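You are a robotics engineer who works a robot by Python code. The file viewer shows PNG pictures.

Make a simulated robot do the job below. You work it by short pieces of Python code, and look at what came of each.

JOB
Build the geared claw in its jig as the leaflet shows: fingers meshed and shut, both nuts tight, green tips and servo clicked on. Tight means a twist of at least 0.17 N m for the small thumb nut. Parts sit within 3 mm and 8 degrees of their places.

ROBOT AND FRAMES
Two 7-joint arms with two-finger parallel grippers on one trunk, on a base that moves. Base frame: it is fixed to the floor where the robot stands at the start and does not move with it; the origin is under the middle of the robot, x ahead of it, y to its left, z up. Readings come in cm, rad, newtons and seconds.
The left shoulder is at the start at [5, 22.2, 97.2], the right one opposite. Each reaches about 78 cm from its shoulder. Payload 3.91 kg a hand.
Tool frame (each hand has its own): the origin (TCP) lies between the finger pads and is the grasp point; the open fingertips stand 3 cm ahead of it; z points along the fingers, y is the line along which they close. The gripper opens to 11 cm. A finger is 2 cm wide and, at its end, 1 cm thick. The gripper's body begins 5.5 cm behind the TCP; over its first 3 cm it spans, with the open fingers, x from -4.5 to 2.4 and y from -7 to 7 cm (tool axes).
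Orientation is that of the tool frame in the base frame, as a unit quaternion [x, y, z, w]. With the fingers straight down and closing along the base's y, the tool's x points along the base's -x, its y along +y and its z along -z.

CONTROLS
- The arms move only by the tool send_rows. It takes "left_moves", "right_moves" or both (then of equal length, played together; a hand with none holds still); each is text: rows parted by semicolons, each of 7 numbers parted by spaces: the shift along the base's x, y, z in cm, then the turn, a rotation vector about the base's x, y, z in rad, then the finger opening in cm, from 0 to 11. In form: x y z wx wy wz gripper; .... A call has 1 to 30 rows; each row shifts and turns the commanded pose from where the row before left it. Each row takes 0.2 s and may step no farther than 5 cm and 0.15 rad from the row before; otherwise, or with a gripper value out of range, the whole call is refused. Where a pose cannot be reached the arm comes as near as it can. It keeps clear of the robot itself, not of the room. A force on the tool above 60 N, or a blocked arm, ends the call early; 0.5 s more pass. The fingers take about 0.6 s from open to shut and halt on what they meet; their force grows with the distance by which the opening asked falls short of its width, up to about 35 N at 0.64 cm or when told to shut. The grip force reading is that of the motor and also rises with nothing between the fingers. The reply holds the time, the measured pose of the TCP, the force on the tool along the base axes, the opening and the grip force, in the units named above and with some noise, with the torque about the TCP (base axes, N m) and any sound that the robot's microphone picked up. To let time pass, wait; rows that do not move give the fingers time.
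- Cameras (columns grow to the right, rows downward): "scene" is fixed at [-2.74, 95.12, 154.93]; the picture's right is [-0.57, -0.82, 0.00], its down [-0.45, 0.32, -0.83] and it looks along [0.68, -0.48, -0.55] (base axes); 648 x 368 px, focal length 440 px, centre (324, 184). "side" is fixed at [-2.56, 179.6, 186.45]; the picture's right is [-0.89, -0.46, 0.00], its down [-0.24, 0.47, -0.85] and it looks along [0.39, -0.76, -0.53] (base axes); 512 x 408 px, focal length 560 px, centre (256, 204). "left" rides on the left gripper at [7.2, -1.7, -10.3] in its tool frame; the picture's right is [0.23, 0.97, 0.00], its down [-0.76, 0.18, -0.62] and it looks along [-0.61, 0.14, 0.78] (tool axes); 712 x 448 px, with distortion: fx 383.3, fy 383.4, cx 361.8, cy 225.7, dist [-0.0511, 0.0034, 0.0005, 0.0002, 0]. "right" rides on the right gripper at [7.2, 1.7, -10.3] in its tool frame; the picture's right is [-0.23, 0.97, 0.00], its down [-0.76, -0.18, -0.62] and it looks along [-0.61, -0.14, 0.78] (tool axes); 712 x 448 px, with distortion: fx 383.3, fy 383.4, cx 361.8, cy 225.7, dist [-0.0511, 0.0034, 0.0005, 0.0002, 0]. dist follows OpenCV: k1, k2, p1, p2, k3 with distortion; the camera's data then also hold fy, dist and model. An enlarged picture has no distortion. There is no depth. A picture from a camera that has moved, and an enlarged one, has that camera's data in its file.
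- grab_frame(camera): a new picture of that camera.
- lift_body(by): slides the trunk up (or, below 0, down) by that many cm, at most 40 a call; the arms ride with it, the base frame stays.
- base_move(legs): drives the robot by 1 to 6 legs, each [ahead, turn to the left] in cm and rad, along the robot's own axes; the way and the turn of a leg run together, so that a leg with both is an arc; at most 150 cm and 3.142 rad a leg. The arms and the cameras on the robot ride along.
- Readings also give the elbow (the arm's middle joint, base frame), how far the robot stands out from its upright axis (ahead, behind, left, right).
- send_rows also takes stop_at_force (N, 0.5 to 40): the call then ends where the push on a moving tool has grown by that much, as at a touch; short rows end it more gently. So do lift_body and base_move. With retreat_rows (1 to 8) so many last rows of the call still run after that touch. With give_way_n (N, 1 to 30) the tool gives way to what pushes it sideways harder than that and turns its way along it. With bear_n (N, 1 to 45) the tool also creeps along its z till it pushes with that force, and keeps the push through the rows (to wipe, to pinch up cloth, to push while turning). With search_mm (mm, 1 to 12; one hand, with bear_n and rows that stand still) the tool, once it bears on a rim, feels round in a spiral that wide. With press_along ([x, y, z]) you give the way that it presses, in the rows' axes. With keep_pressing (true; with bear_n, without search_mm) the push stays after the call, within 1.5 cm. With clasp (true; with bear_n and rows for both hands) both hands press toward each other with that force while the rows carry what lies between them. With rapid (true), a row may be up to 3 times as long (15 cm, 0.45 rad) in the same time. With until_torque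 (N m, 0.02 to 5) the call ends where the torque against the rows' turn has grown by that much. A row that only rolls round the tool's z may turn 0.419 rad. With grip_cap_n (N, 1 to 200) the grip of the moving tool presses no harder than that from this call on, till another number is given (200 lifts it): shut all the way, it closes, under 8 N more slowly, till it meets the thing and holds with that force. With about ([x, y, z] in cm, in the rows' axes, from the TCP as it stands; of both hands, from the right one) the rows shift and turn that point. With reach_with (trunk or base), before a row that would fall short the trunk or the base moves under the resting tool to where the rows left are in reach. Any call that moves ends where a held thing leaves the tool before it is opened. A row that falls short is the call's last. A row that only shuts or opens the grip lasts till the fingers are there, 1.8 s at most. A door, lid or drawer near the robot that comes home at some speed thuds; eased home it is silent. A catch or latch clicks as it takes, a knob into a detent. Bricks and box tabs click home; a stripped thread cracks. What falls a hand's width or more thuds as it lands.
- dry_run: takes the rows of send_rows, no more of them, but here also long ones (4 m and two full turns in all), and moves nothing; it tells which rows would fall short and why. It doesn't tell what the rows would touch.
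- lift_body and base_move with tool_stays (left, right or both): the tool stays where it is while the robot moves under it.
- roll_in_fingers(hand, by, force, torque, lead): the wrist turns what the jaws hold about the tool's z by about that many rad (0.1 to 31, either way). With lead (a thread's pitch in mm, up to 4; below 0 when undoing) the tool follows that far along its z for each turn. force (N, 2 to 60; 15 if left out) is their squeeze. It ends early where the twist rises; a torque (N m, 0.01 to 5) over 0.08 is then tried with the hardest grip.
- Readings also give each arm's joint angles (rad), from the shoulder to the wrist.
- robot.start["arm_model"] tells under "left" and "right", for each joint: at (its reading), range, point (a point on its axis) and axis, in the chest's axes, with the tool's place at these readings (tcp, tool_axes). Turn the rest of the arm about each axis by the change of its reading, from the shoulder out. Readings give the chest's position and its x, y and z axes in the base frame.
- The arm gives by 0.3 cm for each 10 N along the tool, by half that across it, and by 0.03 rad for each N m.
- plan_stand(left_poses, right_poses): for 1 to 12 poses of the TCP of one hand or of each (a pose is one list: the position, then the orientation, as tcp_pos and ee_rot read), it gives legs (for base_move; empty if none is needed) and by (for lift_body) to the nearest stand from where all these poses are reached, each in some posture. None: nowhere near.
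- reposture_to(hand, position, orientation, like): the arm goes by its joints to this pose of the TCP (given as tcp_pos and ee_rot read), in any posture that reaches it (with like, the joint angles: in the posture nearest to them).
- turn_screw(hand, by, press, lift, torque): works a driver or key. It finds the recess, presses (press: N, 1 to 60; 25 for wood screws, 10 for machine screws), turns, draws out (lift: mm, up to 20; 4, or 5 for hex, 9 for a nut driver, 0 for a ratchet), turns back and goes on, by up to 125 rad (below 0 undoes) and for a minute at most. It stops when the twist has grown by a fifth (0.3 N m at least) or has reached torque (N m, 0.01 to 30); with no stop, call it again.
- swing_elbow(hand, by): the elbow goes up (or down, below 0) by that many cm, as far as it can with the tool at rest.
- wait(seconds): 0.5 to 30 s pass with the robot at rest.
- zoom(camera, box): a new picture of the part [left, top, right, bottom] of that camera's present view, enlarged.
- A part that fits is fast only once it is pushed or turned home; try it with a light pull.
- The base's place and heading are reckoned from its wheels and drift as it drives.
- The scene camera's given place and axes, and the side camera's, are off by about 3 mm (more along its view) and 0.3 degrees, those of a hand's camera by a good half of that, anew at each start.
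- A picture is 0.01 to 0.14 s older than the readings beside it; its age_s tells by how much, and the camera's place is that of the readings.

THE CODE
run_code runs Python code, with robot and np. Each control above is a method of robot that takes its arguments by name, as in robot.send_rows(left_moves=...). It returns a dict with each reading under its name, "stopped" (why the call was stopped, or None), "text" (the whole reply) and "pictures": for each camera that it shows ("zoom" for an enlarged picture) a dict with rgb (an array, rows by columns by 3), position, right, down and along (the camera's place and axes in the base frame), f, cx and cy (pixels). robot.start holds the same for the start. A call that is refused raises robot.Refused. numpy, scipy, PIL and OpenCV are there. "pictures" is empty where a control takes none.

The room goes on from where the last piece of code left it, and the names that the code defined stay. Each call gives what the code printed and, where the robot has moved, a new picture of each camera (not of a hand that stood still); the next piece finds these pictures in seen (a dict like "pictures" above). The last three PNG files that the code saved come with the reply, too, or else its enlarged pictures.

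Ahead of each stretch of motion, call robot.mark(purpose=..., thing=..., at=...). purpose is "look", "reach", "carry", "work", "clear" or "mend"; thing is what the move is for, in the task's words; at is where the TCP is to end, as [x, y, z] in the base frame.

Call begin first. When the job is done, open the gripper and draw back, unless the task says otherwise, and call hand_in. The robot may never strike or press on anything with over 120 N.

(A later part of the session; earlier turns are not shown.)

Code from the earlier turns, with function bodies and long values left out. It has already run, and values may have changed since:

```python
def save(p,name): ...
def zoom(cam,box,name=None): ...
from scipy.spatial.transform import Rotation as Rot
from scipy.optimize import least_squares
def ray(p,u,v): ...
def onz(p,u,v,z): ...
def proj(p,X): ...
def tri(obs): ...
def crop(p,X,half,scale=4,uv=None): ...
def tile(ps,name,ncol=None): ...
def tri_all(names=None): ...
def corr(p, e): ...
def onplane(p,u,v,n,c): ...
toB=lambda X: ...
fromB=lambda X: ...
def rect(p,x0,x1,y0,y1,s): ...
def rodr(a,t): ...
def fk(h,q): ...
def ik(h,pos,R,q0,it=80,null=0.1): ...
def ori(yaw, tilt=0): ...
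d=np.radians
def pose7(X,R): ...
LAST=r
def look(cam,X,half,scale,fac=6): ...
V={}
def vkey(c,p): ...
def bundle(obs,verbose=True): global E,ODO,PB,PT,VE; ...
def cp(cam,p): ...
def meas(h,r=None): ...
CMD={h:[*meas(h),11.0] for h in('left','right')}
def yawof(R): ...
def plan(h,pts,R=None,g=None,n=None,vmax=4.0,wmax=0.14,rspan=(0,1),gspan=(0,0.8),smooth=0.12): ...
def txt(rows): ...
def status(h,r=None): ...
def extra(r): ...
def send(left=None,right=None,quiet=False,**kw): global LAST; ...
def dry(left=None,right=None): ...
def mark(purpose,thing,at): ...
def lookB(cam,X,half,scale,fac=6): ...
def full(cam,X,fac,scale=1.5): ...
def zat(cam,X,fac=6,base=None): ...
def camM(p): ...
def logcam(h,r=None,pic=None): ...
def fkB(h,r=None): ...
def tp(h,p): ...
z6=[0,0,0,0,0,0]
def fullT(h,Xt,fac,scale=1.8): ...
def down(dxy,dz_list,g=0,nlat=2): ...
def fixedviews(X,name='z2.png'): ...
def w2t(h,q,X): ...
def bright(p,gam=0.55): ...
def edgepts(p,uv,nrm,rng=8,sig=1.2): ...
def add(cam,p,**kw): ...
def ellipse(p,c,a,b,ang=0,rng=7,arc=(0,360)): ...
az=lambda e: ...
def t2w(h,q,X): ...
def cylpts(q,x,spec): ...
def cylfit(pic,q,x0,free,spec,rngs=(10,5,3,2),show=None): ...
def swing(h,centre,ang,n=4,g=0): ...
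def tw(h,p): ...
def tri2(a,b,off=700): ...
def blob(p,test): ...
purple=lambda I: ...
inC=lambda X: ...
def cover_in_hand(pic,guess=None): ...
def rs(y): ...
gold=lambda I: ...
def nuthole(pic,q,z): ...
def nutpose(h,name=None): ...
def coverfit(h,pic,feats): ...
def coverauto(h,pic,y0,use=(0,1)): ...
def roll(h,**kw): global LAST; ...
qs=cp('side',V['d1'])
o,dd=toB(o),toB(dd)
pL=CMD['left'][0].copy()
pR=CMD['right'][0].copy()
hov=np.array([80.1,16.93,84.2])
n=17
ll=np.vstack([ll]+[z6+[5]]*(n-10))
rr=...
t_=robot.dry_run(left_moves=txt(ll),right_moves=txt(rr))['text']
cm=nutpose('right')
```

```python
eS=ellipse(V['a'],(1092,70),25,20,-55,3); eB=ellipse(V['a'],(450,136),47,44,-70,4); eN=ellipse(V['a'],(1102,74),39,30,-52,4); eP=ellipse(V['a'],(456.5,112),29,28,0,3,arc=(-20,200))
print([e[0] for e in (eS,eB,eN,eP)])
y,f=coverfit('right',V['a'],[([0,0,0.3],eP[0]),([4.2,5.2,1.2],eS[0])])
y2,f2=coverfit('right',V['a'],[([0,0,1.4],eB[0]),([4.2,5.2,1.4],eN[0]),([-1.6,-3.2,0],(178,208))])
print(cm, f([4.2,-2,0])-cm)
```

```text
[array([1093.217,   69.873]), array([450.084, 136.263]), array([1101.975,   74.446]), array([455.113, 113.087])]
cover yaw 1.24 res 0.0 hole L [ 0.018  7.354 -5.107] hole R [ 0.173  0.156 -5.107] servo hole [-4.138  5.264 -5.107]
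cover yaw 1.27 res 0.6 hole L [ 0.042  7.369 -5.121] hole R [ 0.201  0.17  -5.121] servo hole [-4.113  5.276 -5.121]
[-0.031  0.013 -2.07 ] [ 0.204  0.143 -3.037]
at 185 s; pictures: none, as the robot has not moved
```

```python
def studauto(y0):
    pic=crop(zoom('right',[190,0,620,271]),None,(356,224),2,uv=(356,224)); V['a']=pic; q=tw('right',pic); feats=[]
    for P_,rad in [([0,0,1.4],0.452),([4.2,5.2,1.4],0.335)]:
        X=y0[:3]+Rot.from_euler('z',y0[3]).apply(P_)
        x,m=cylfit(pic,q,[*X,0,0,0.4,1,rad],[0,1],[('hole',60,300,36)],rngs=(10,6,3,2)); feats.append((P_,proj(q,x[:3]))); print('  edge fit',round(m,2),end='')
    return coverfit('right',pic,feats)
send(right=down([0.15,0.10],[.04,.04,.1,.1]))
y,f=studauto(y2+[-.18,-.13,.2,0]); off=f([4.2,-2,0])-cm-[.025,.015,0]; print(off)
save(V['a'],'z1.png')
if np.linalg.norm(off[:2])<0.08:
    m0=meas('right')[0]
    send(right=down(off[:2]*0.4,[.15,.15,.12,.1,.1,.1,.1,.1,.1,.1,.1,.1,.1]),stop_at_force=3)
    dm=meas('right')[0]-m0; print(dm)
    y,f=studauto(y-[0,0,dm[2],0]); save(V['a'],'z1.png')
```

```text
right t 186.0 pos [80.181 16.877 83.84 ] cmd [80.25 17.03 83.92] yaw -29.70 zaxis [-0.003 -0.003 -1.   ] F [ 0.2 -0.  -1.4] T [-0.01  0.02  0.05] w 2.38 gf 35.1 
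   q [1.567, -0.084, -1.826, 1.428, -1.536, 1.321, -1.117] elbow [ 76.2 -10.6 110.1] chest z 110.77
  > right joints allow a turn about the tool's z of: [4.363, -1.745]
  edge fit 0.06  edge fit 0.25cover yaw 1.31 res 0.0 hole L [-0.129  7.238 -4.869] hole R [ 0.035  0.04  -4.869] servo hole [-4.283  5.143 -4.869]
[ 0.041  0.012 -2.799]
right t 188.8 pos [80.127 16.952 82.96 ] cmd [80.127 16.952 82.96 ] yaw -29.70 zaxis [-0.002  0.001 -1.   ] F [0.1 0.4 0.4] T [ 0.1  -0.02 -0.01] w 2.38 gf 35.6 
   q [1.55, -0.087, -1.84, 1.421, -1.55, 1.304, -1.115] elbow [ 76.7 -10.6 109.5] chest z 110.76
  > right joints allow a turn about the tool's z of: [4.189, -1.745]
  > stopped in row 12 (right hand): the force on the tool changed by as much as was asked; the commanded pose now lies on the row's line, as far along as the tool got
  STOPPED: stopped in row 12 (right hand): the force on the tool changed by as much as was asked; the commanded pose now lies on the row's line, as far along as the tool got
[-0.054  0.075 -0.88 ]
  edge fit 0.26  edge fit 0.21cover yaw 1.02 res 0.0 hole L [-0.122  7.221 -3.845] hole R [ 0.007  0.023 -3.845] servo hole [-4.285  5.147 -3.845]
at 189 s; pictures: scene, right, side, z1.png
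```

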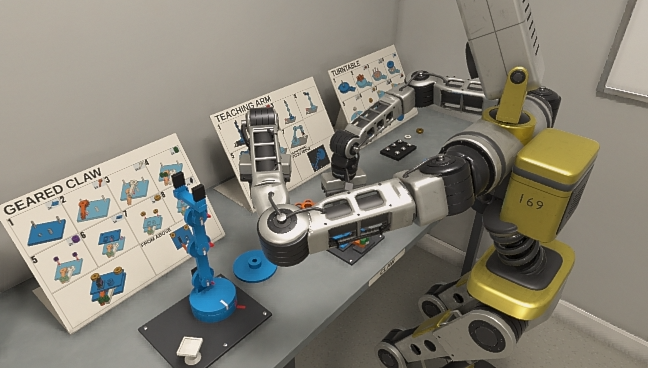

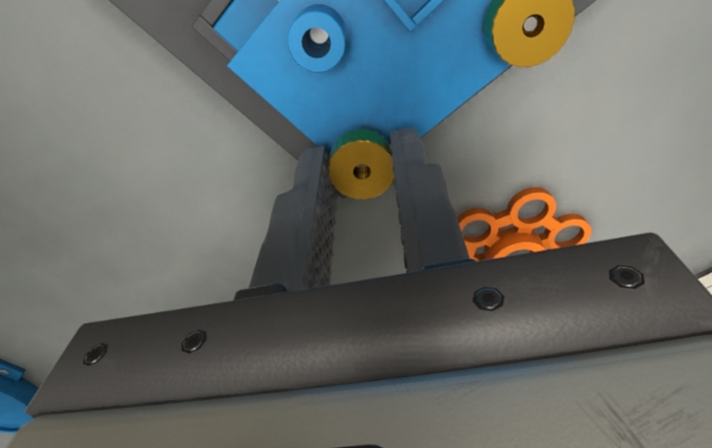

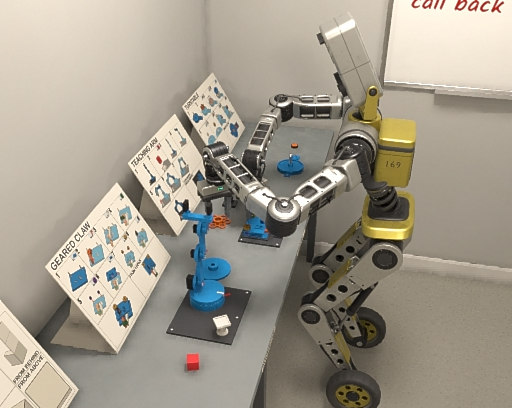

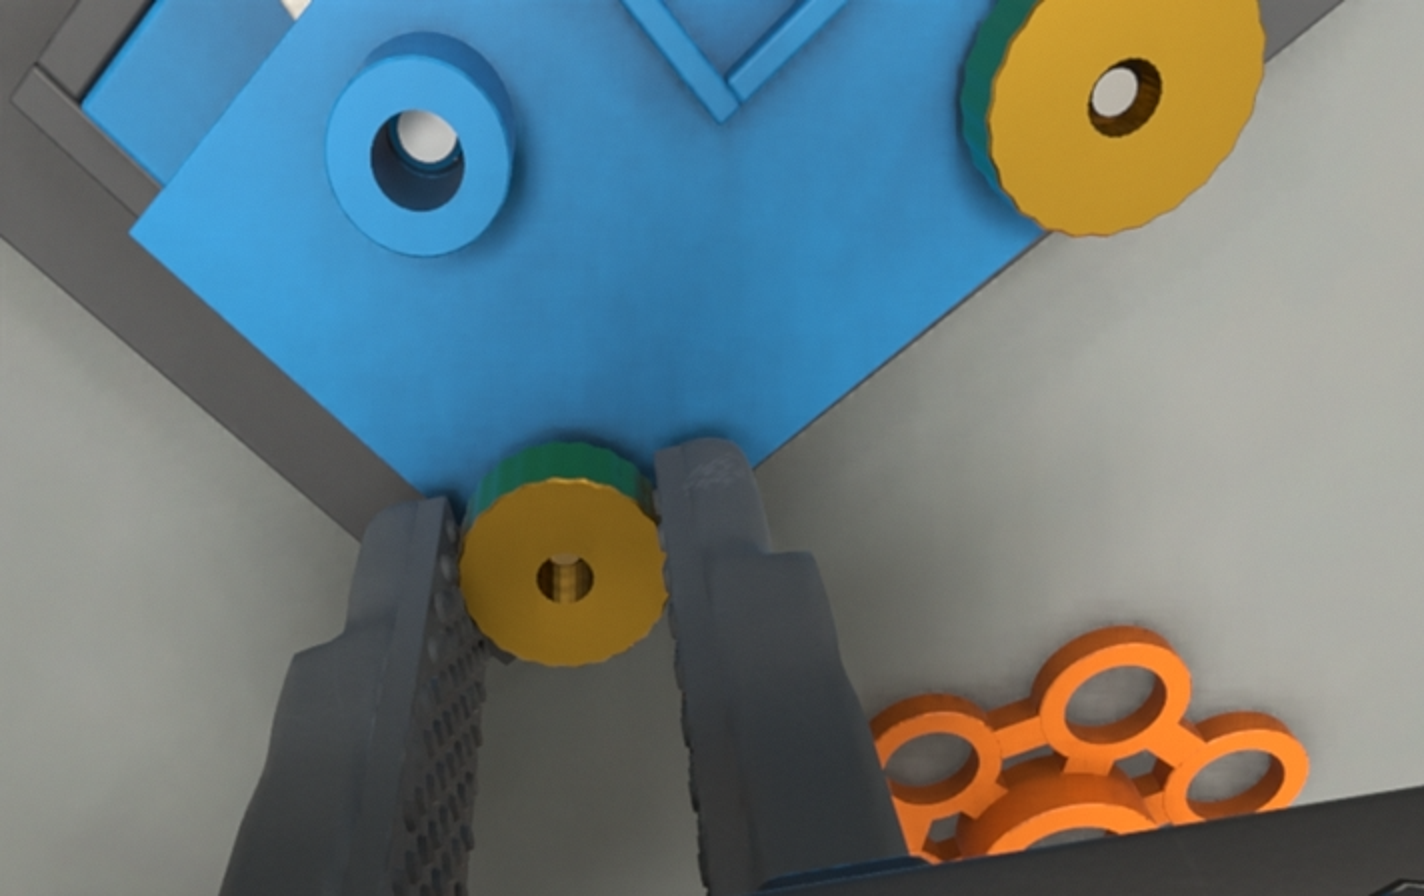

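```python
print(CMD['right'][0], CMD['right'][2])
mark('work','small thumb nut',CMD['right'][0]-[0,0,.4])
r=roll('right',by=30,lead=0.85,torque=0.25)
```

```text
[80.127 16.952 82.96 ] 0.0
right t 249.8 pos [79.967 17.227 82.57 ] cmd [79.967 17.227 82.57 ] yaw 109.94 zaxis [-0.004  0.001 -1.   ] F [ 0.9 -0.1 -0.6] T [ 0.01 -0.02 -0.04] w 3.76 gf 0.1 
   q [1.388, -0.061, -1.665, 1.417, -1.735, 1.461, 2.716] elbow [ 76.2 -11.2 104.9] chest z 110.61
  > left_mean force: [0.54, -0.03, -0.18]
  > right_mean force: [0.18, 0.12, 0.04]
  > fingers rolled: 28.972
  > strokes: 10
at 250 s; pictures: scene, right, side
```

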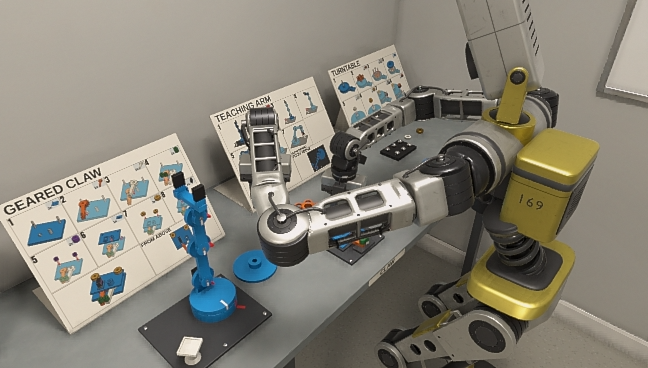

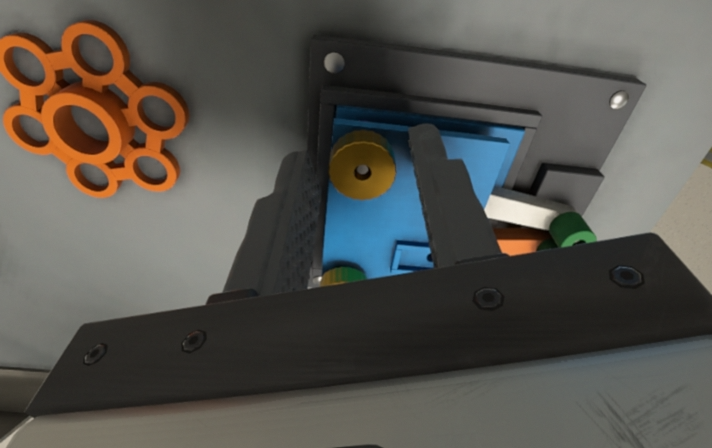

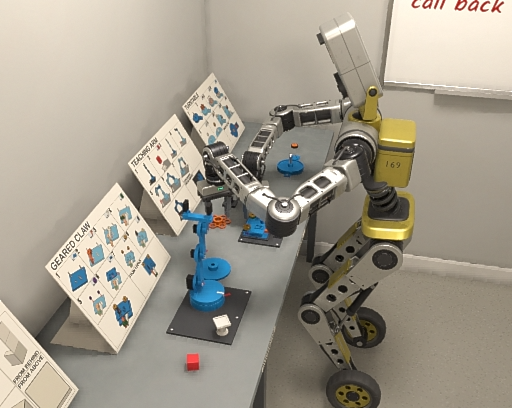

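```python
p1=full('right',[80,17,80],4,1.5); p2=full('left',[80,20.5,80],5,1.5)
save(p1,'z1.png'); save(p2,'z2.png')
print(LAST['stopped'])
```

```text
None
at 250 s; pictures: z1.png, z2.png
```

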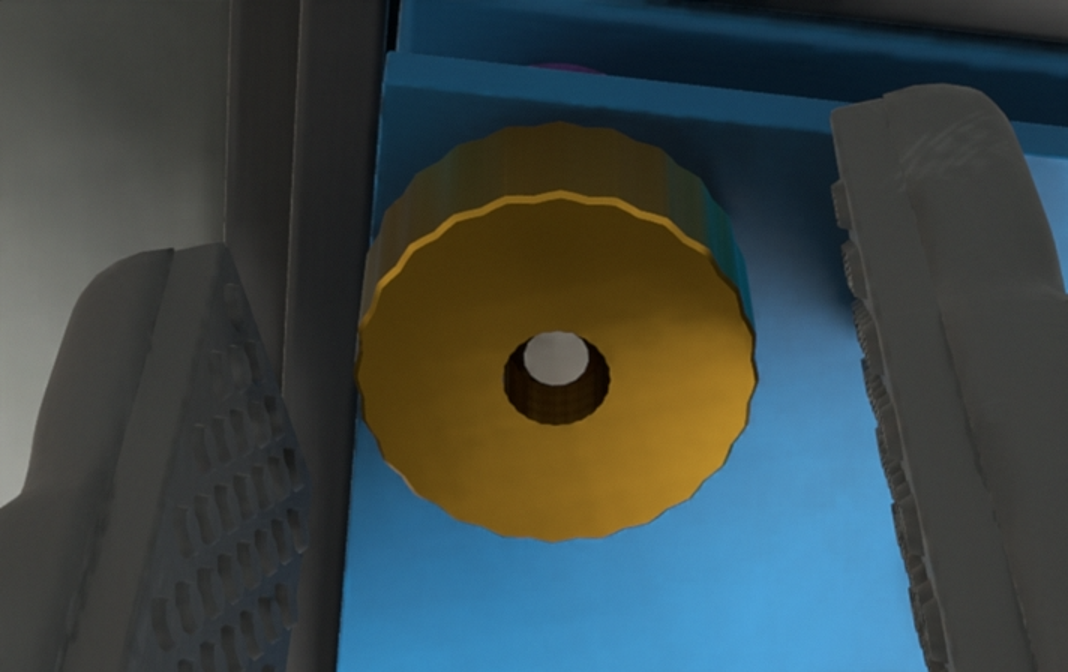

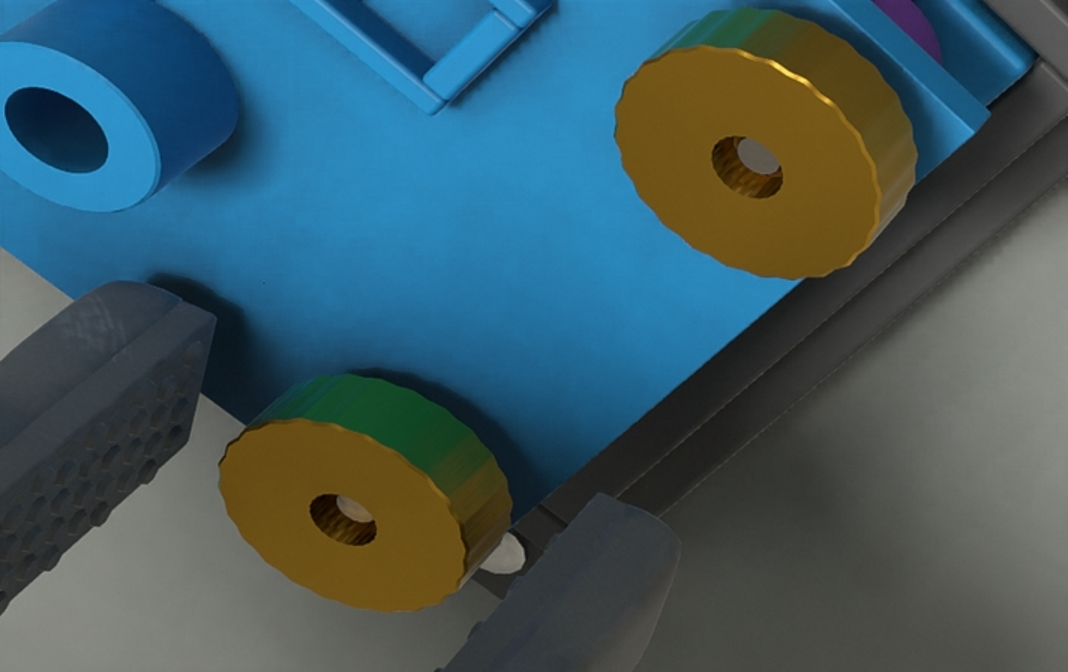

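```python
q=tw('right',p1)
x,m=cylfit(p1,q,[*onz(q,556,379,-2.2),0,0,1.1,1.25,0.335],[0,1,2],[('hole',0,350,36),('top',0,355,72)],rngs=(12,6,3))
print(x,m,'top z',meas('right')[0][2]+x[2])
q=tw('left',p2)
for uv in((747,167),(343,519)):
    x,m=cylfit(p2,q,[*onz(q,*uv,80.37-meas('left')[0][2]),0,0,1.1,1.25,0.335],[0,1,2],[('hole',0,350,36),('top',0,355,72)],rngs=(8,5,3))
    print(x[:3]+meas('left')[0],m)
```

```text
[-0.022 -0.01  -2.042  0.     0.     1.1    1.25   0.335] 1.184211559133188 top z 80.52780789631227
[80.038 24.33  80.691] 0.7386579205465588
[79.995 16.944 80.484] 0.679065117301324
at 250 s; pictures: none, as the robot has not moved
```

```python
mark('work','small thumb nut',CMD['right'][0]-[0,0,.05])
r=roll('right',by=12,lead=0.85,torque=0.25)
print(r['stopped'])
```

```text
right t 275.9 pos [79.965 17.135 82.36 ] cmd [79.965 17.135 82.36 ] yaw -43.62 zaxis [-0.004  0.002 -1.   ] F [ 0.6  0.3 -0.1] T [0.02 0.01 0.  ] w 3.72 gf 0.0 
   q [1.47, -0.075, -1.765, 1.417, -1.644, 1.374, -0.873] elbow [ 76.1 -10.8 107.4] chest z 110.61
  > left_mean force: [0.16, 0.09, -0.09]
  > right_mean force: [0.25, 0.11, 0.12]
  > fingers rolled: 3.735
  > strokes: 5
  > stopped: the twist at the wrist rose to the torque asked for
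  STOPPED: the twist at the wrist rose to the torque asked for
the twist at the wrist rose to the torque asked for
at 276 s; pictures: scene, right, side
```

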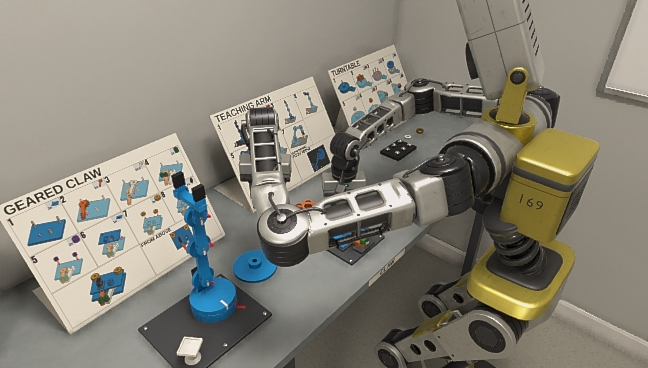

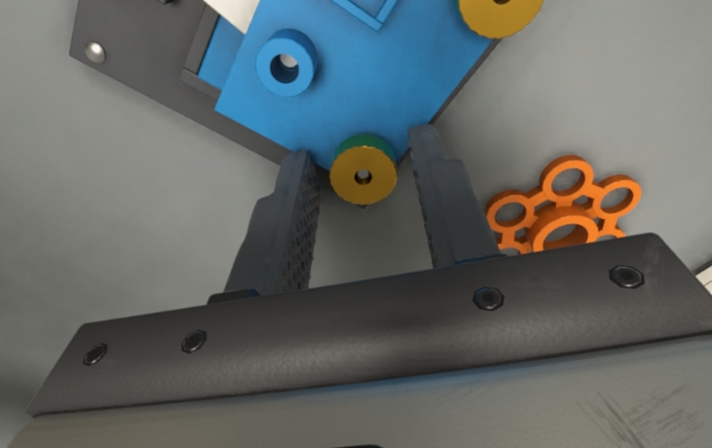

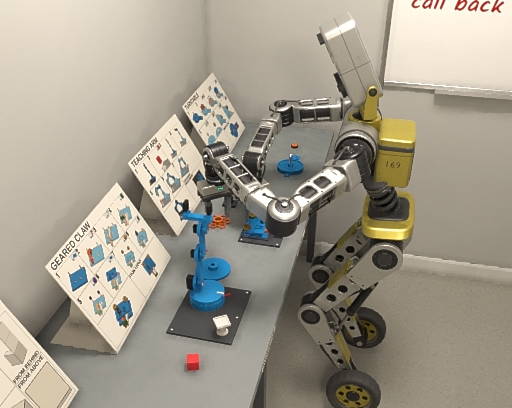

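```python
p1=full('right',[79,18.5,80],2.2,1.7); p2=full('left',[80,20.5,80],5,1.5)
save(p1,'z1.png'); save(p2,'z2.png')
z=zoom('scene',[80,190,200,310]); z['rgb'].shape
save(z,'z3.png')
print({k:v for k,v in PB.items() if k.startswith('sv')})
```

```text
{'svA': array([92.712,  6.285, 79.267]), 'svB': array([92.718,  5.105, 79.258]), 'svC': array([90.498,  5.134, 79.296]), 'svD': array([90.497,  6.282, 79.266]), 'svSA': array([94.027,  7.702, 76.877]), 'svSC': array([89.096,  3.712, 76.859]), 'svSD': array([89.065,  7.669, 76.879]), 'svSAb': array([94.003,  7.726, 75.849]), 'svDb': array([90.486,  6.232, 76.933])}
at 276 s; pictures: z1.png, z2.png, z3.png
```

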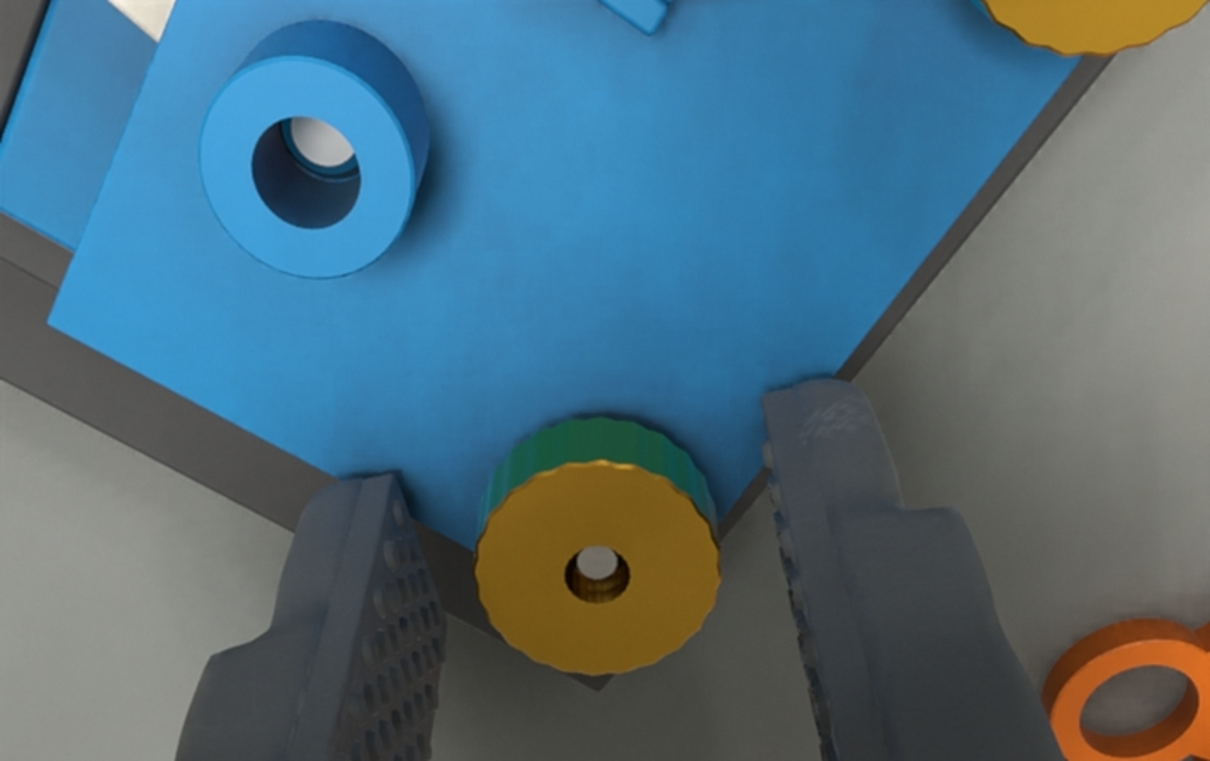

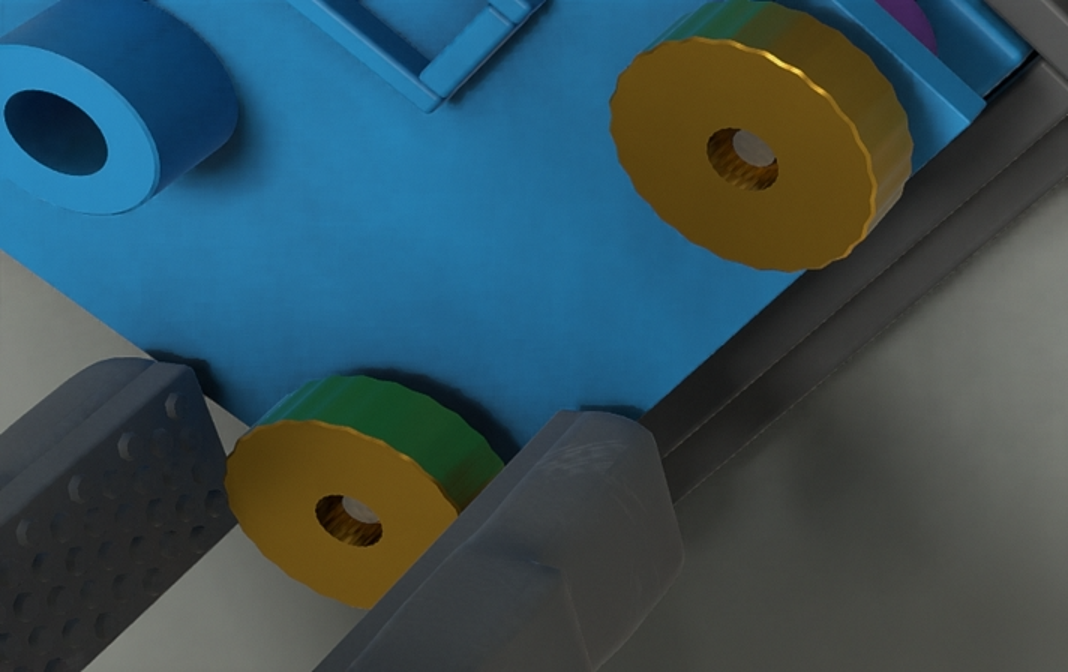

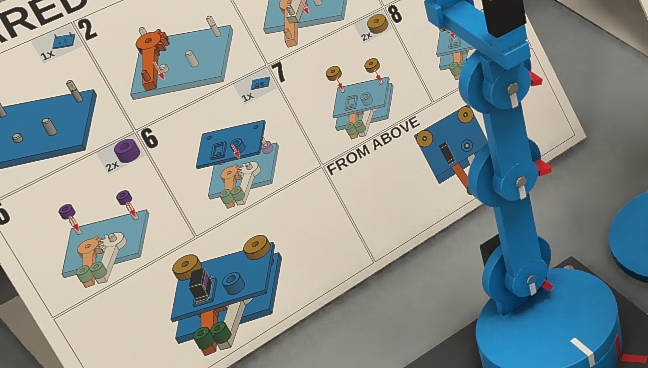

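```python
pa=lookB('left',[80.0,24.2,80.37],(45,45),6); pb=lookB('left',[80.0,17.0,80.37],(45,45),6); pc=lookB('right',[80.0,17.1,80.37],(90,90),3)
tile([bright(pa,0.7),bright(pb,0.7),bright(pc,0.7)],'z1.png')
```

```text
at 276 s; pictures: z1.png
```

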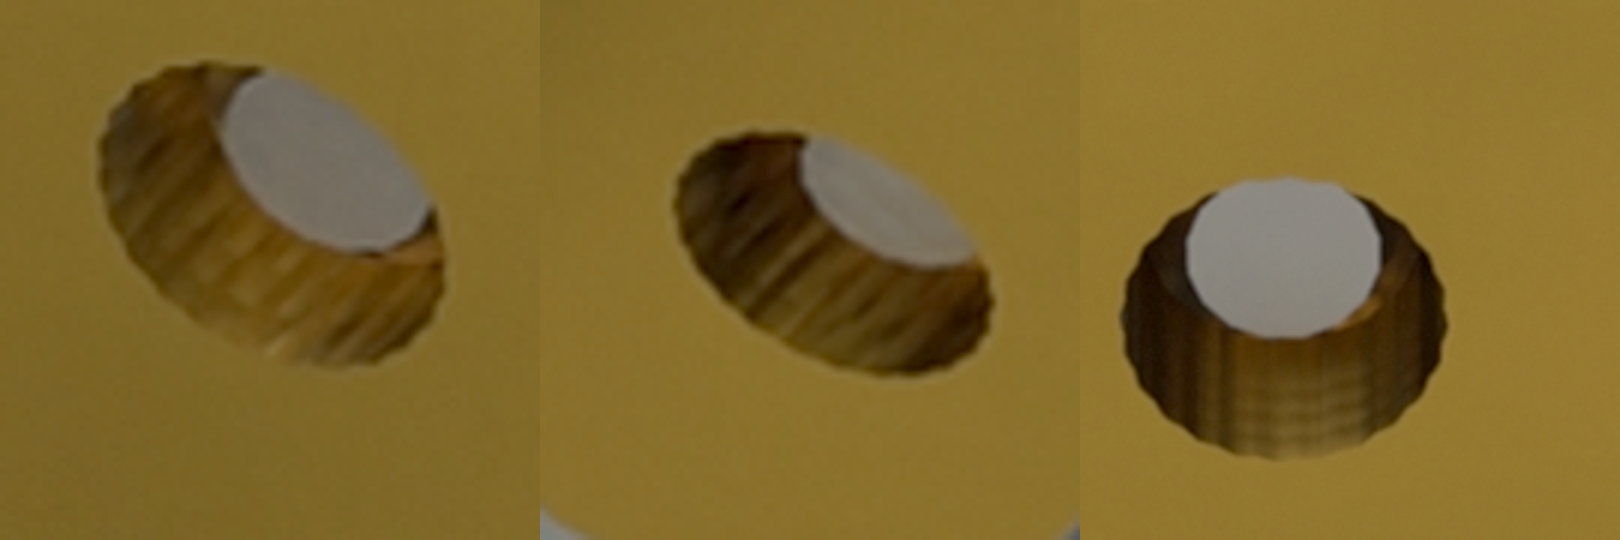

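```python
def depth(h,pic,uvh,edge):
    q=tw(h,pic); z0=80.37-meas(h)[0][2]
    c=onz(q,*uvh,z0)
    def rs(y): return [np.linalg.norm(onz(q,*e,z0-y[0])[:2]-c[:2])-0.205 for e in edge]
    s=least_squares(rs,[0.25]); print(h,c+meas(h)[0],'depth',s.x,s.fun.round(3))
depth('left',pa,(271,215),[(220,128),(250,196),(305,240),(370,252),(420,228),(240,82)])
depth('left',pb,(834-540,253),[(800-540,170),(820-540,217),(870-540,255),(925-540,268),(970-540,260)])
depth('right',pc,(1284-1080,317),[(1187-1080,250),(1382-1080,250),(1284-1080,339),(1215-1080,313),(1353-1080,313)])
```

```text
left [79.97 24.11 80.37] depth [0.26] [ 0.001 -0.003  0.002  0.002  0.005  0.003]
left [80.043 16.869 80.37 ] depth [0.25] [-0.007  0.001  0.004 -0.002  0.002]
right [80.069 17.039 80.37 ] depth [0.251] [-0.001  0.002  0.001 -0.002 -0.   ]
at 276 s; pictures: none, as the robot has not moved
```

```python
p0=CMD['right'][0]
goal=np.array([91.55,5.75,84.0])
rows=plan('right',[p0+[0,0,3.5],[86,11.3,87.0],goal+[-0.5,0.5,2],goal],ori(0,0),3.4,vmax=3.0,rspan=(0.15,0.9),gspan=(0.2,0.8))
print(len(rows))
print(robot.dry_run(right_moves=txt(rows))['text'])
```

```text
10
every row is in reach
at 276 s; pictures: scene, side
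```

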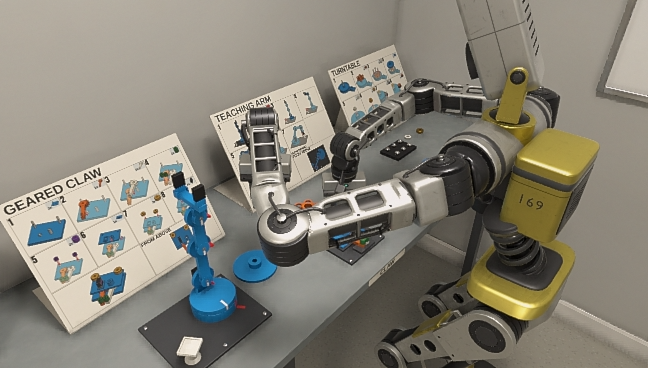

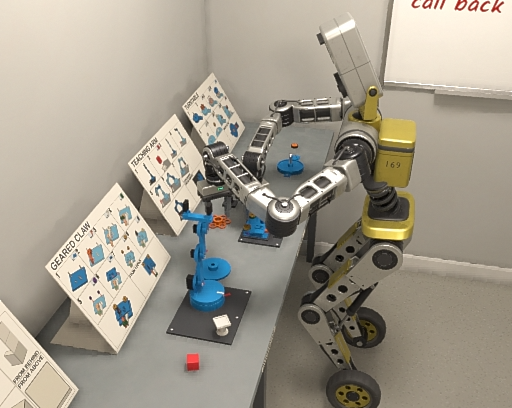

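```python
print((p0+np.cumsum(rows[:,:3],0)).round(2))
mark('reach','servo',[91.55,5.75,81.05])
r=send(right=rows)
ps=full('right',[91.6,5.7,78.2],3.2,1.7); save(bright(ps,0.55) if False else ps,'z1.png'); tile([bright(ps,0.5)],'z1.png')
```

```text
[[79.97 17.13 82.93]
 [79.97 17.13 84.62]
 [81.02 16.12 86.05]
 [83.04 14.17 86.44]
 [85.06 12.21 86.82]
 [87.07 10.23 86.79]
 [89.05  8.25 86.4 ]
 [90.83  6.47 85.82]
 [91.42  5.88 84.53]
 [91.55  5.75 84.  ]]
right t 278.4 pos [91.636  5.727 83.91 ] cmd [91.55  5.75 84.  ] yaw -0.17 zaxis [ 0.     0.002 -1.   ] F [-0.6  0.8  0.4] T [-0.01 -0.01  0.  ] w 3.45 gf 0.1 
   q [1.496, 0.173, -1.723, 1.243, -1.588, 1.389, -2.065] elbow [ 76.4 -18.3 108. ] chest z 110.61
  > right joints allow a turn about the tool's z of: [5.061, -0.873]
at 278 s; pictures: scene, right, side, z1.png
```

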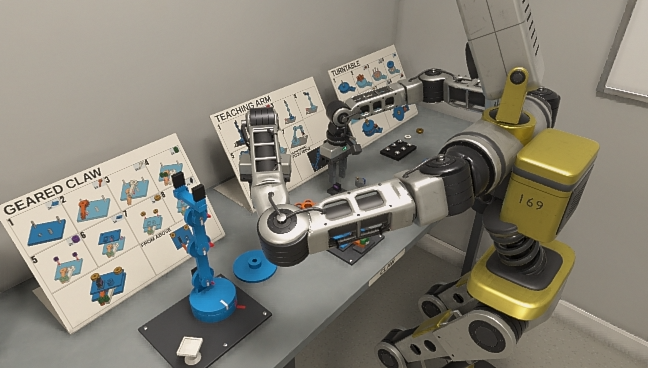

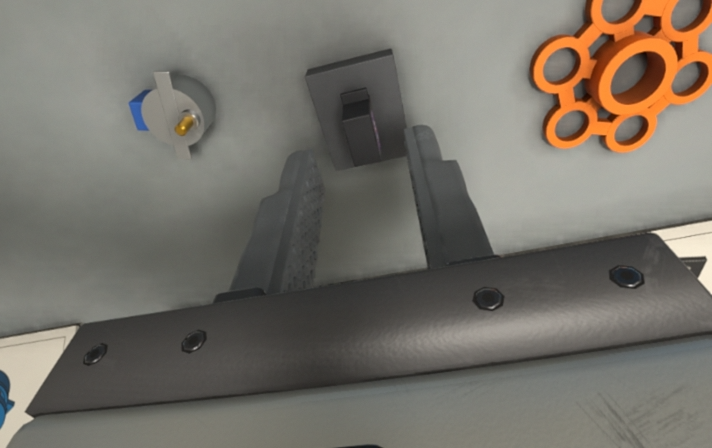

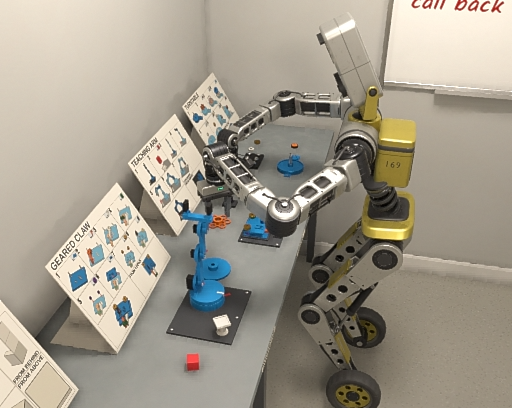

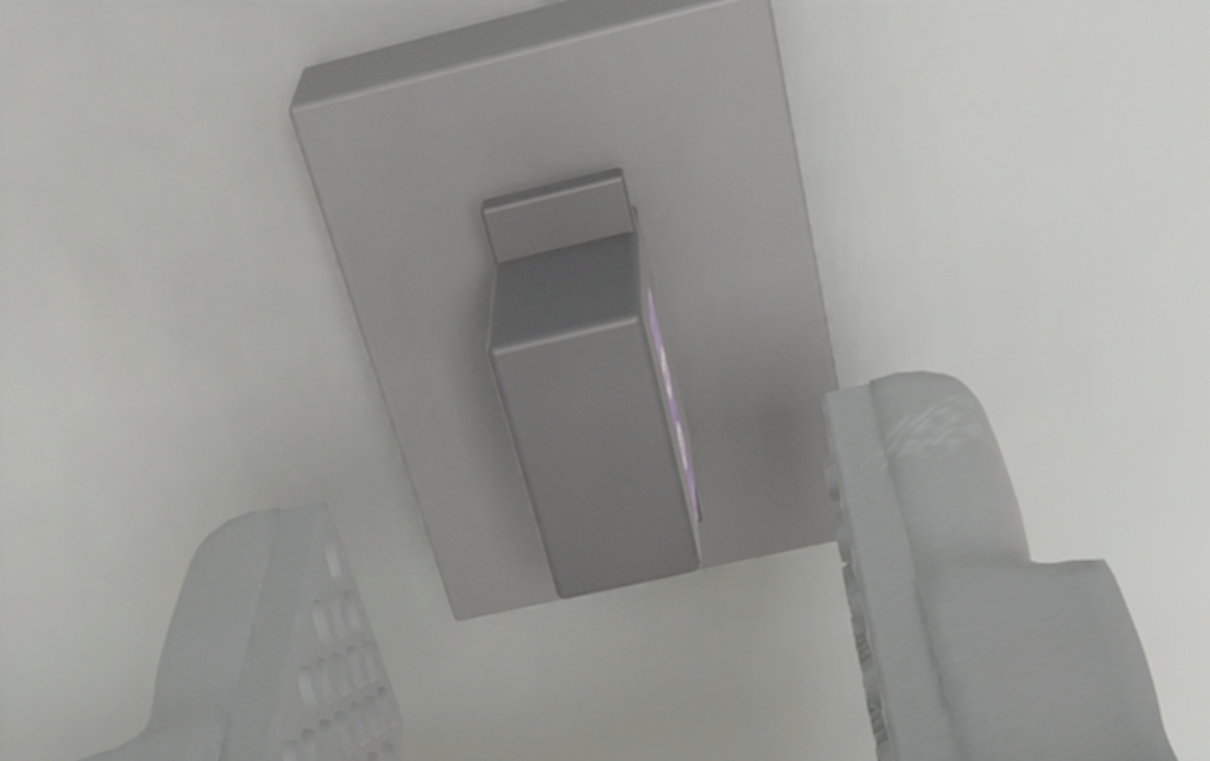

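```python
def boxfit(h,pic,feats,y0=(0,0,-4,0,0,0),free=(0,1,2,5)):
    q=tw(h,pic); y=np.array(y0,float); free=list(free)
    def rs(v):
        yy=y.copy(); yy[free]=v
        return np.concatenate([proj(q,yy[:3]+Rot.from_rotvec(yy[3:]).apply(P_))-np.array(uv) for P_,uv in feats])
    s=least_squares(rs,y[free]); y[free]=s.x
    print('rel',y[:3].round(3),'abs',(y[:3]+meas(h)[0]).round(3),'rot deg',np.degrees(y[3:]).round(2),'res',abs(s.fun).max().round(1)); return y
ys=boxfit('right',ps,[([-1.14,-.59,0],(490,350)),([-1.14,.59,0],(639,316)),([1.14,.59,0],(701,569)),([1.14,-.59,0],(559,600))])
yh=boxfit('right',ps,[([-2.49,-1.99,0],(290,110)),([2.49,-1.99,0],(457,621))],y0=(0,0,-7,0,0,0))
q=tw('right',ps)
for uv in [(490,350),(639,316),(701,569),(559,600)]: print(onz(q,*uv,79.3-83.91).round(3))
```

```text
rel [ 0.149 -0.024 -4.906] abs [91.785  5.703 79.004] rot deg [0.   0.   0.34] res 2.7
rel [-0.005 -0.001 -7.082] abs [91.631  5.726 76.828] rot deg [0.   0.   0.46] res 0.0
[-1.104 -0.58  -4.61 ]
[-1.107  0.582 -4.61 ]
[ 1.11   0.614 -4.61 ]
[ 1.125 -0.586 -4.61 ]
at 278 s; pictures: none, as the robot has not moved
```

```python
goal=np.array([91.59,5.75,81.1])
mark('reach','servo',goal)
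rows=plan('right',[goal],ori(d(0.3),0),2.4,n=4)
r=send(right=np.vstack([rows,z6+[0],z6+[0]]))
ps=fullT('right',[0,0,3],3.2,1.7); tile([bright(ps,0.5)],'z1.png')
```

```text
right t 280.2 pos [91.643  5.674 81.22 ] cmd [91.59  5.75 81.1 ] yaw 0.29 zaxis [ 0.002  0.004 -1.   ] F [ 0.1  0.9 -0.1] T [-0.02  0.04 -0.01] w 1.09 gf 34.8 
   q [1.449, 0.159, -1.745, 1.21, -1.616, 1.346, -2.084] elbow [ 75.9 -18.1 106.7] chest z 110.61
  > left_mean force: [-0.32, -0.27, -0.33]
  > right_mean force: [-0.31, 0.09, -0.25]
  > right joints allow a turn about the tool's z of: [5.061, -0.873]
at 280 s; pictures: scene, right, side, z1.png
```

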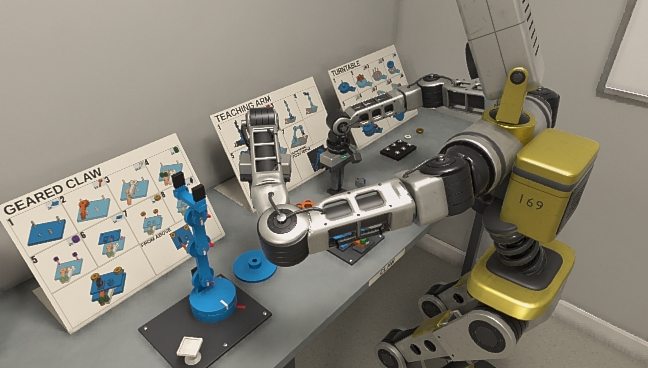

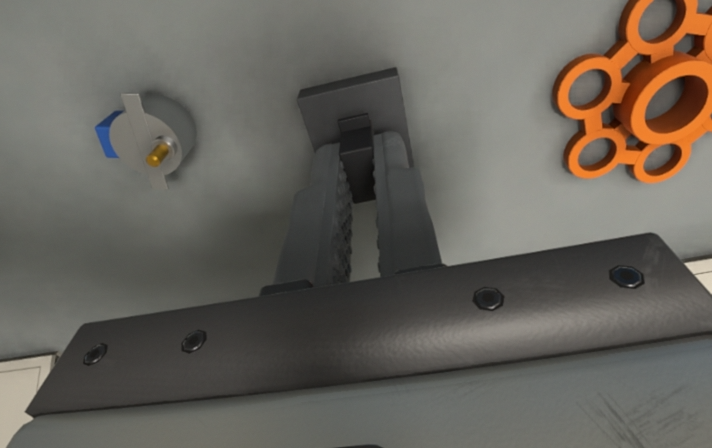

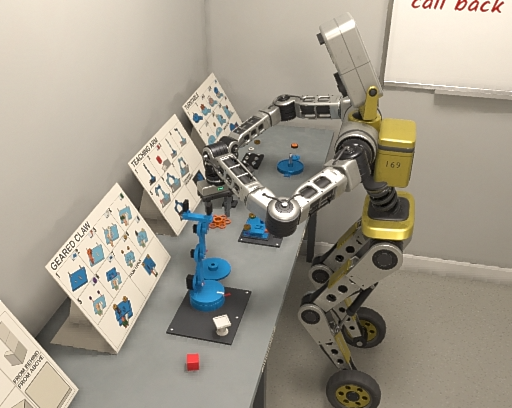

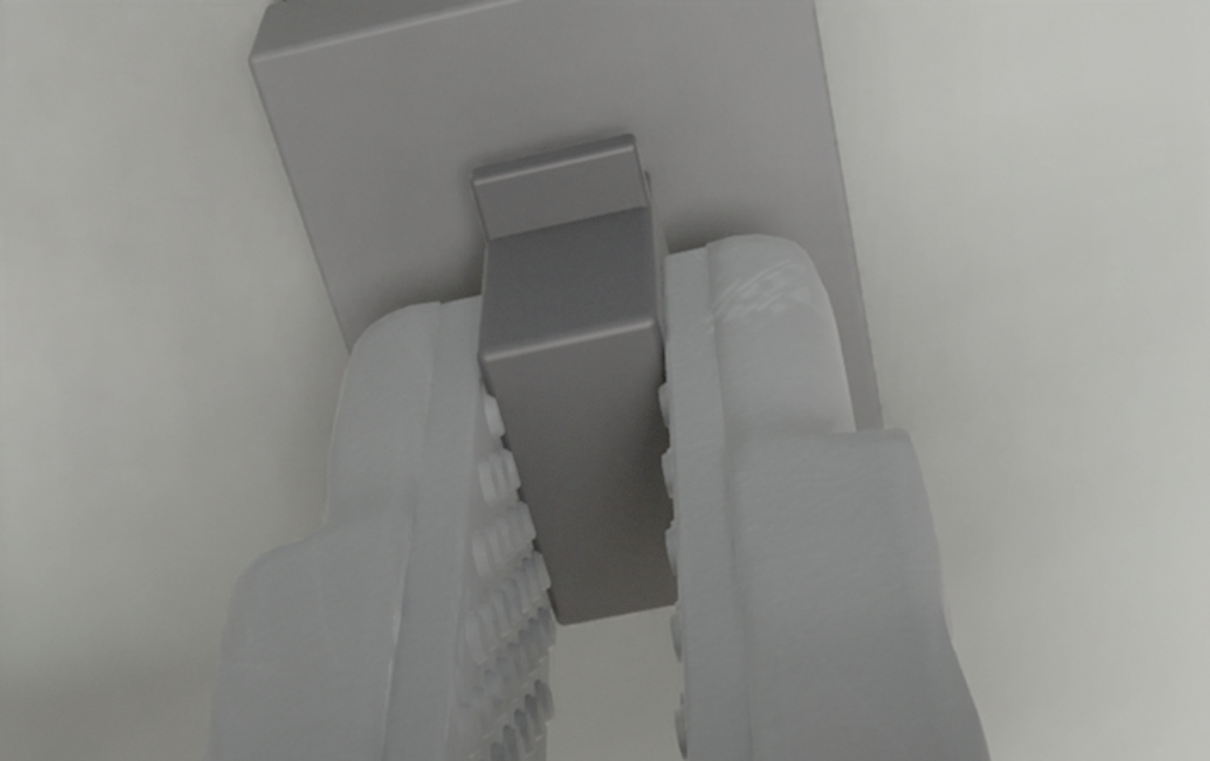

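```python
mark('carry','servo',[76.37,22.17,83.25])
rows=plan('right',[CMD['right'][0]+[0,0,4.0]],n=5)
r=send(right=rows)
ps=fullT('right',[0,0,4],3.2,1.7); tile([bright(ps,0.5)],'z1.png')
X=meas('right')[0]-[0,0,4.5]
pa=lookB('scene',X,(130,130),2.5); pb=lookB('left',X,(200,200),1.6)
tile([bright(pa,0.6),bright(pb,0.6)],'z2.png')
```

```text
right t 281.6 pos [91.548  5.748 85.26 ] cmd [91.59  5.75 85.1 ] yaw 0.29 zaxis [ 0.002  0.004 -1.   ] F [ 0.2 -0.3 -0.3] T [0.01 0.05 0.01] w 1.09 gf 34.9 
   q [1.517, 0.182, -1.709, 1.264, -1.578, 1.412, -2.063] elbow [ 76.2 -18.5 108.9] chest z 110.61
  > right joints allow a turn about the tool's z of: [5.061, -0.873]
at 282 s; pictures: scene, right, side, z1.png, z2.png
```

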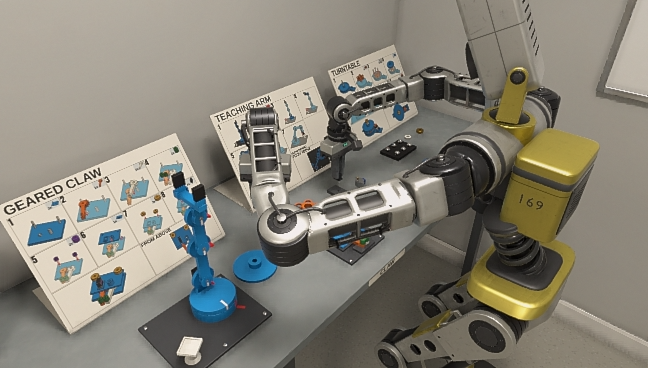

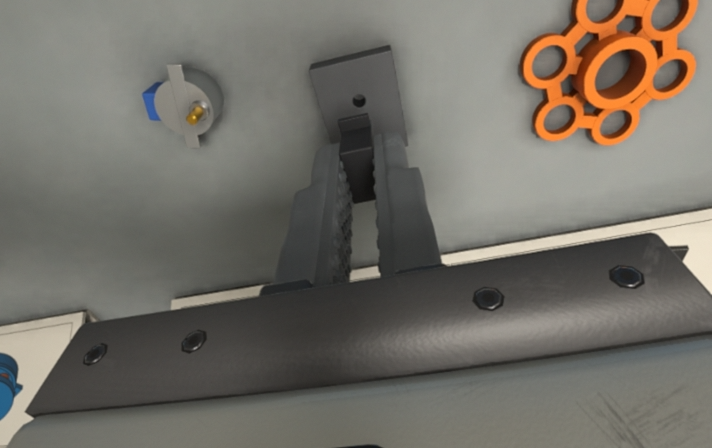

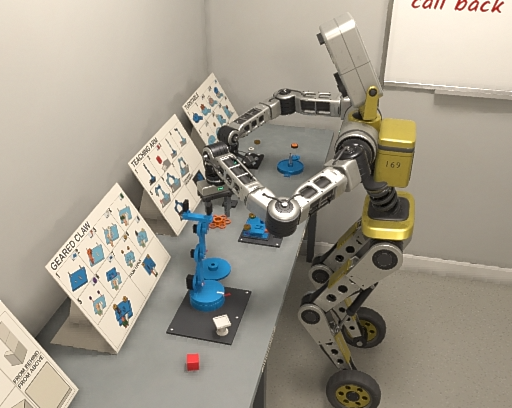

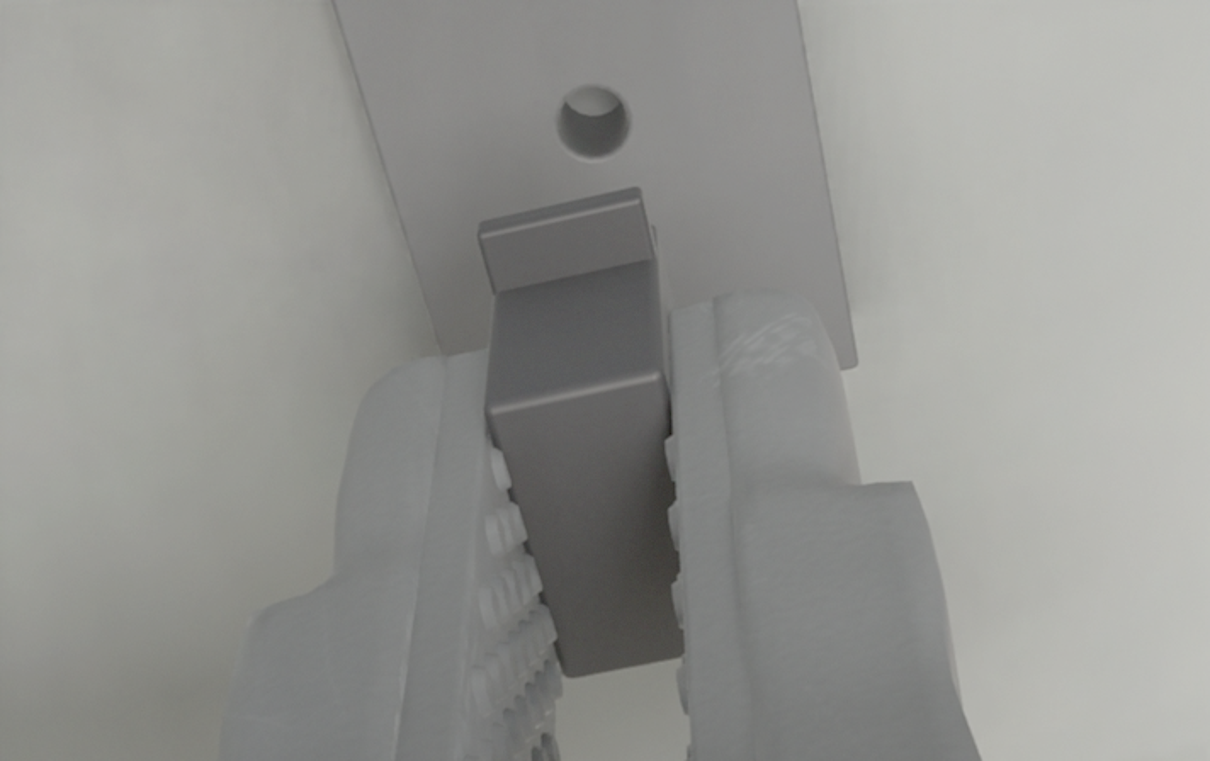

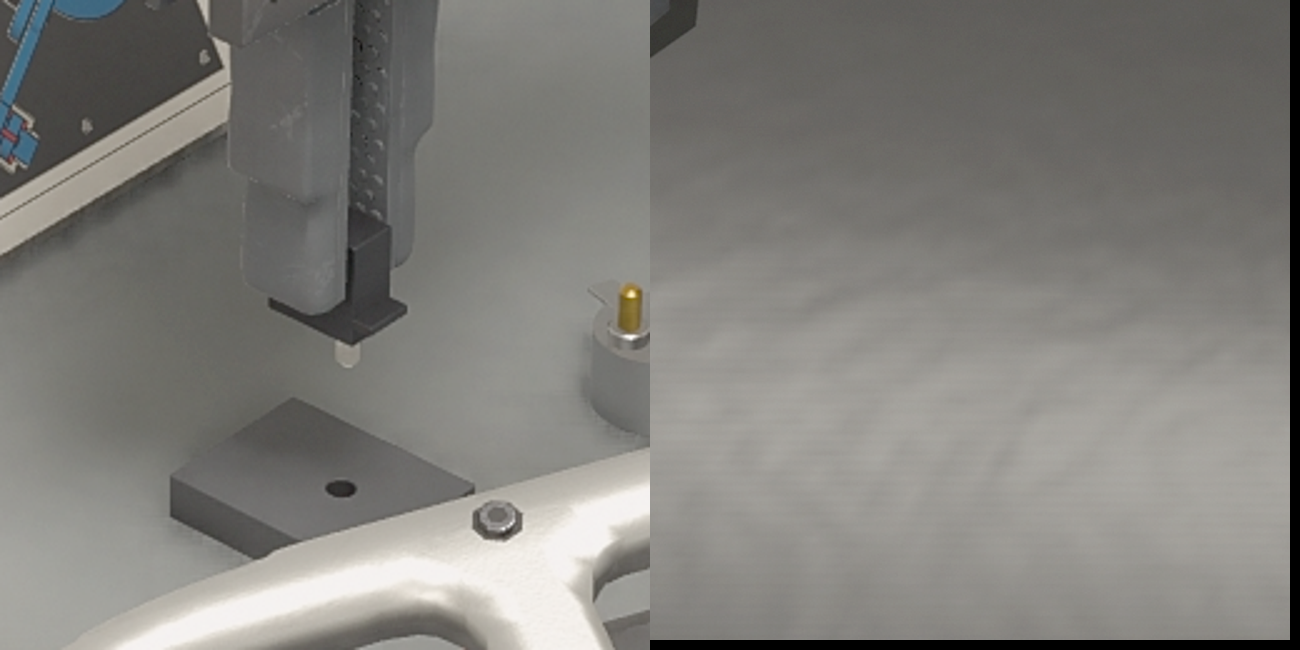

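```python
q=tw('right',ps); P=meas('right')[0]
print('holder hole',onz(q,594,122,76.87-P[2])+P)
zt=79.27-81.22
for uv in [(488,412),(660,372),(565,678)]: print(onz(q,*uv,zt).round(3))
# shaft tip by scene camera on plane b = TCP b
qs=cp('scene',pa)
def onb(q,uv,b):
    o=toB(q['position']); dv=toB(q['along']+(uv[0]-q['cx'])/q['f']*np.array(q['right'])+(uv[1]-q['cy'])/q['f']*np.array(q['down']))
    return o+dv*(b-o[1])/dv[1]
print('tip',onb(qs,(347,363),5.73),'hole',onb(qs,(341,488),5.7),'top front left',onb(qs,(359,243),6.33))
pl=full('left',[75,20.8,79],2.6,1.8); tile([bright(pl,0.8)],'z1.png')
```

```text
holder hole [91.187  5.736 76.87 ]
[-0.982 -0.595 -1.95 ]
[-1.014  0.573 -1.95 ]
[ 1.227 -0.599 -1.95 ]
tip [90.972  5.73  80.081] hole [91.063  5.7   76.918] top front left [90.258  6.33  83.577]
at 282 s; pictures: z1.png
```

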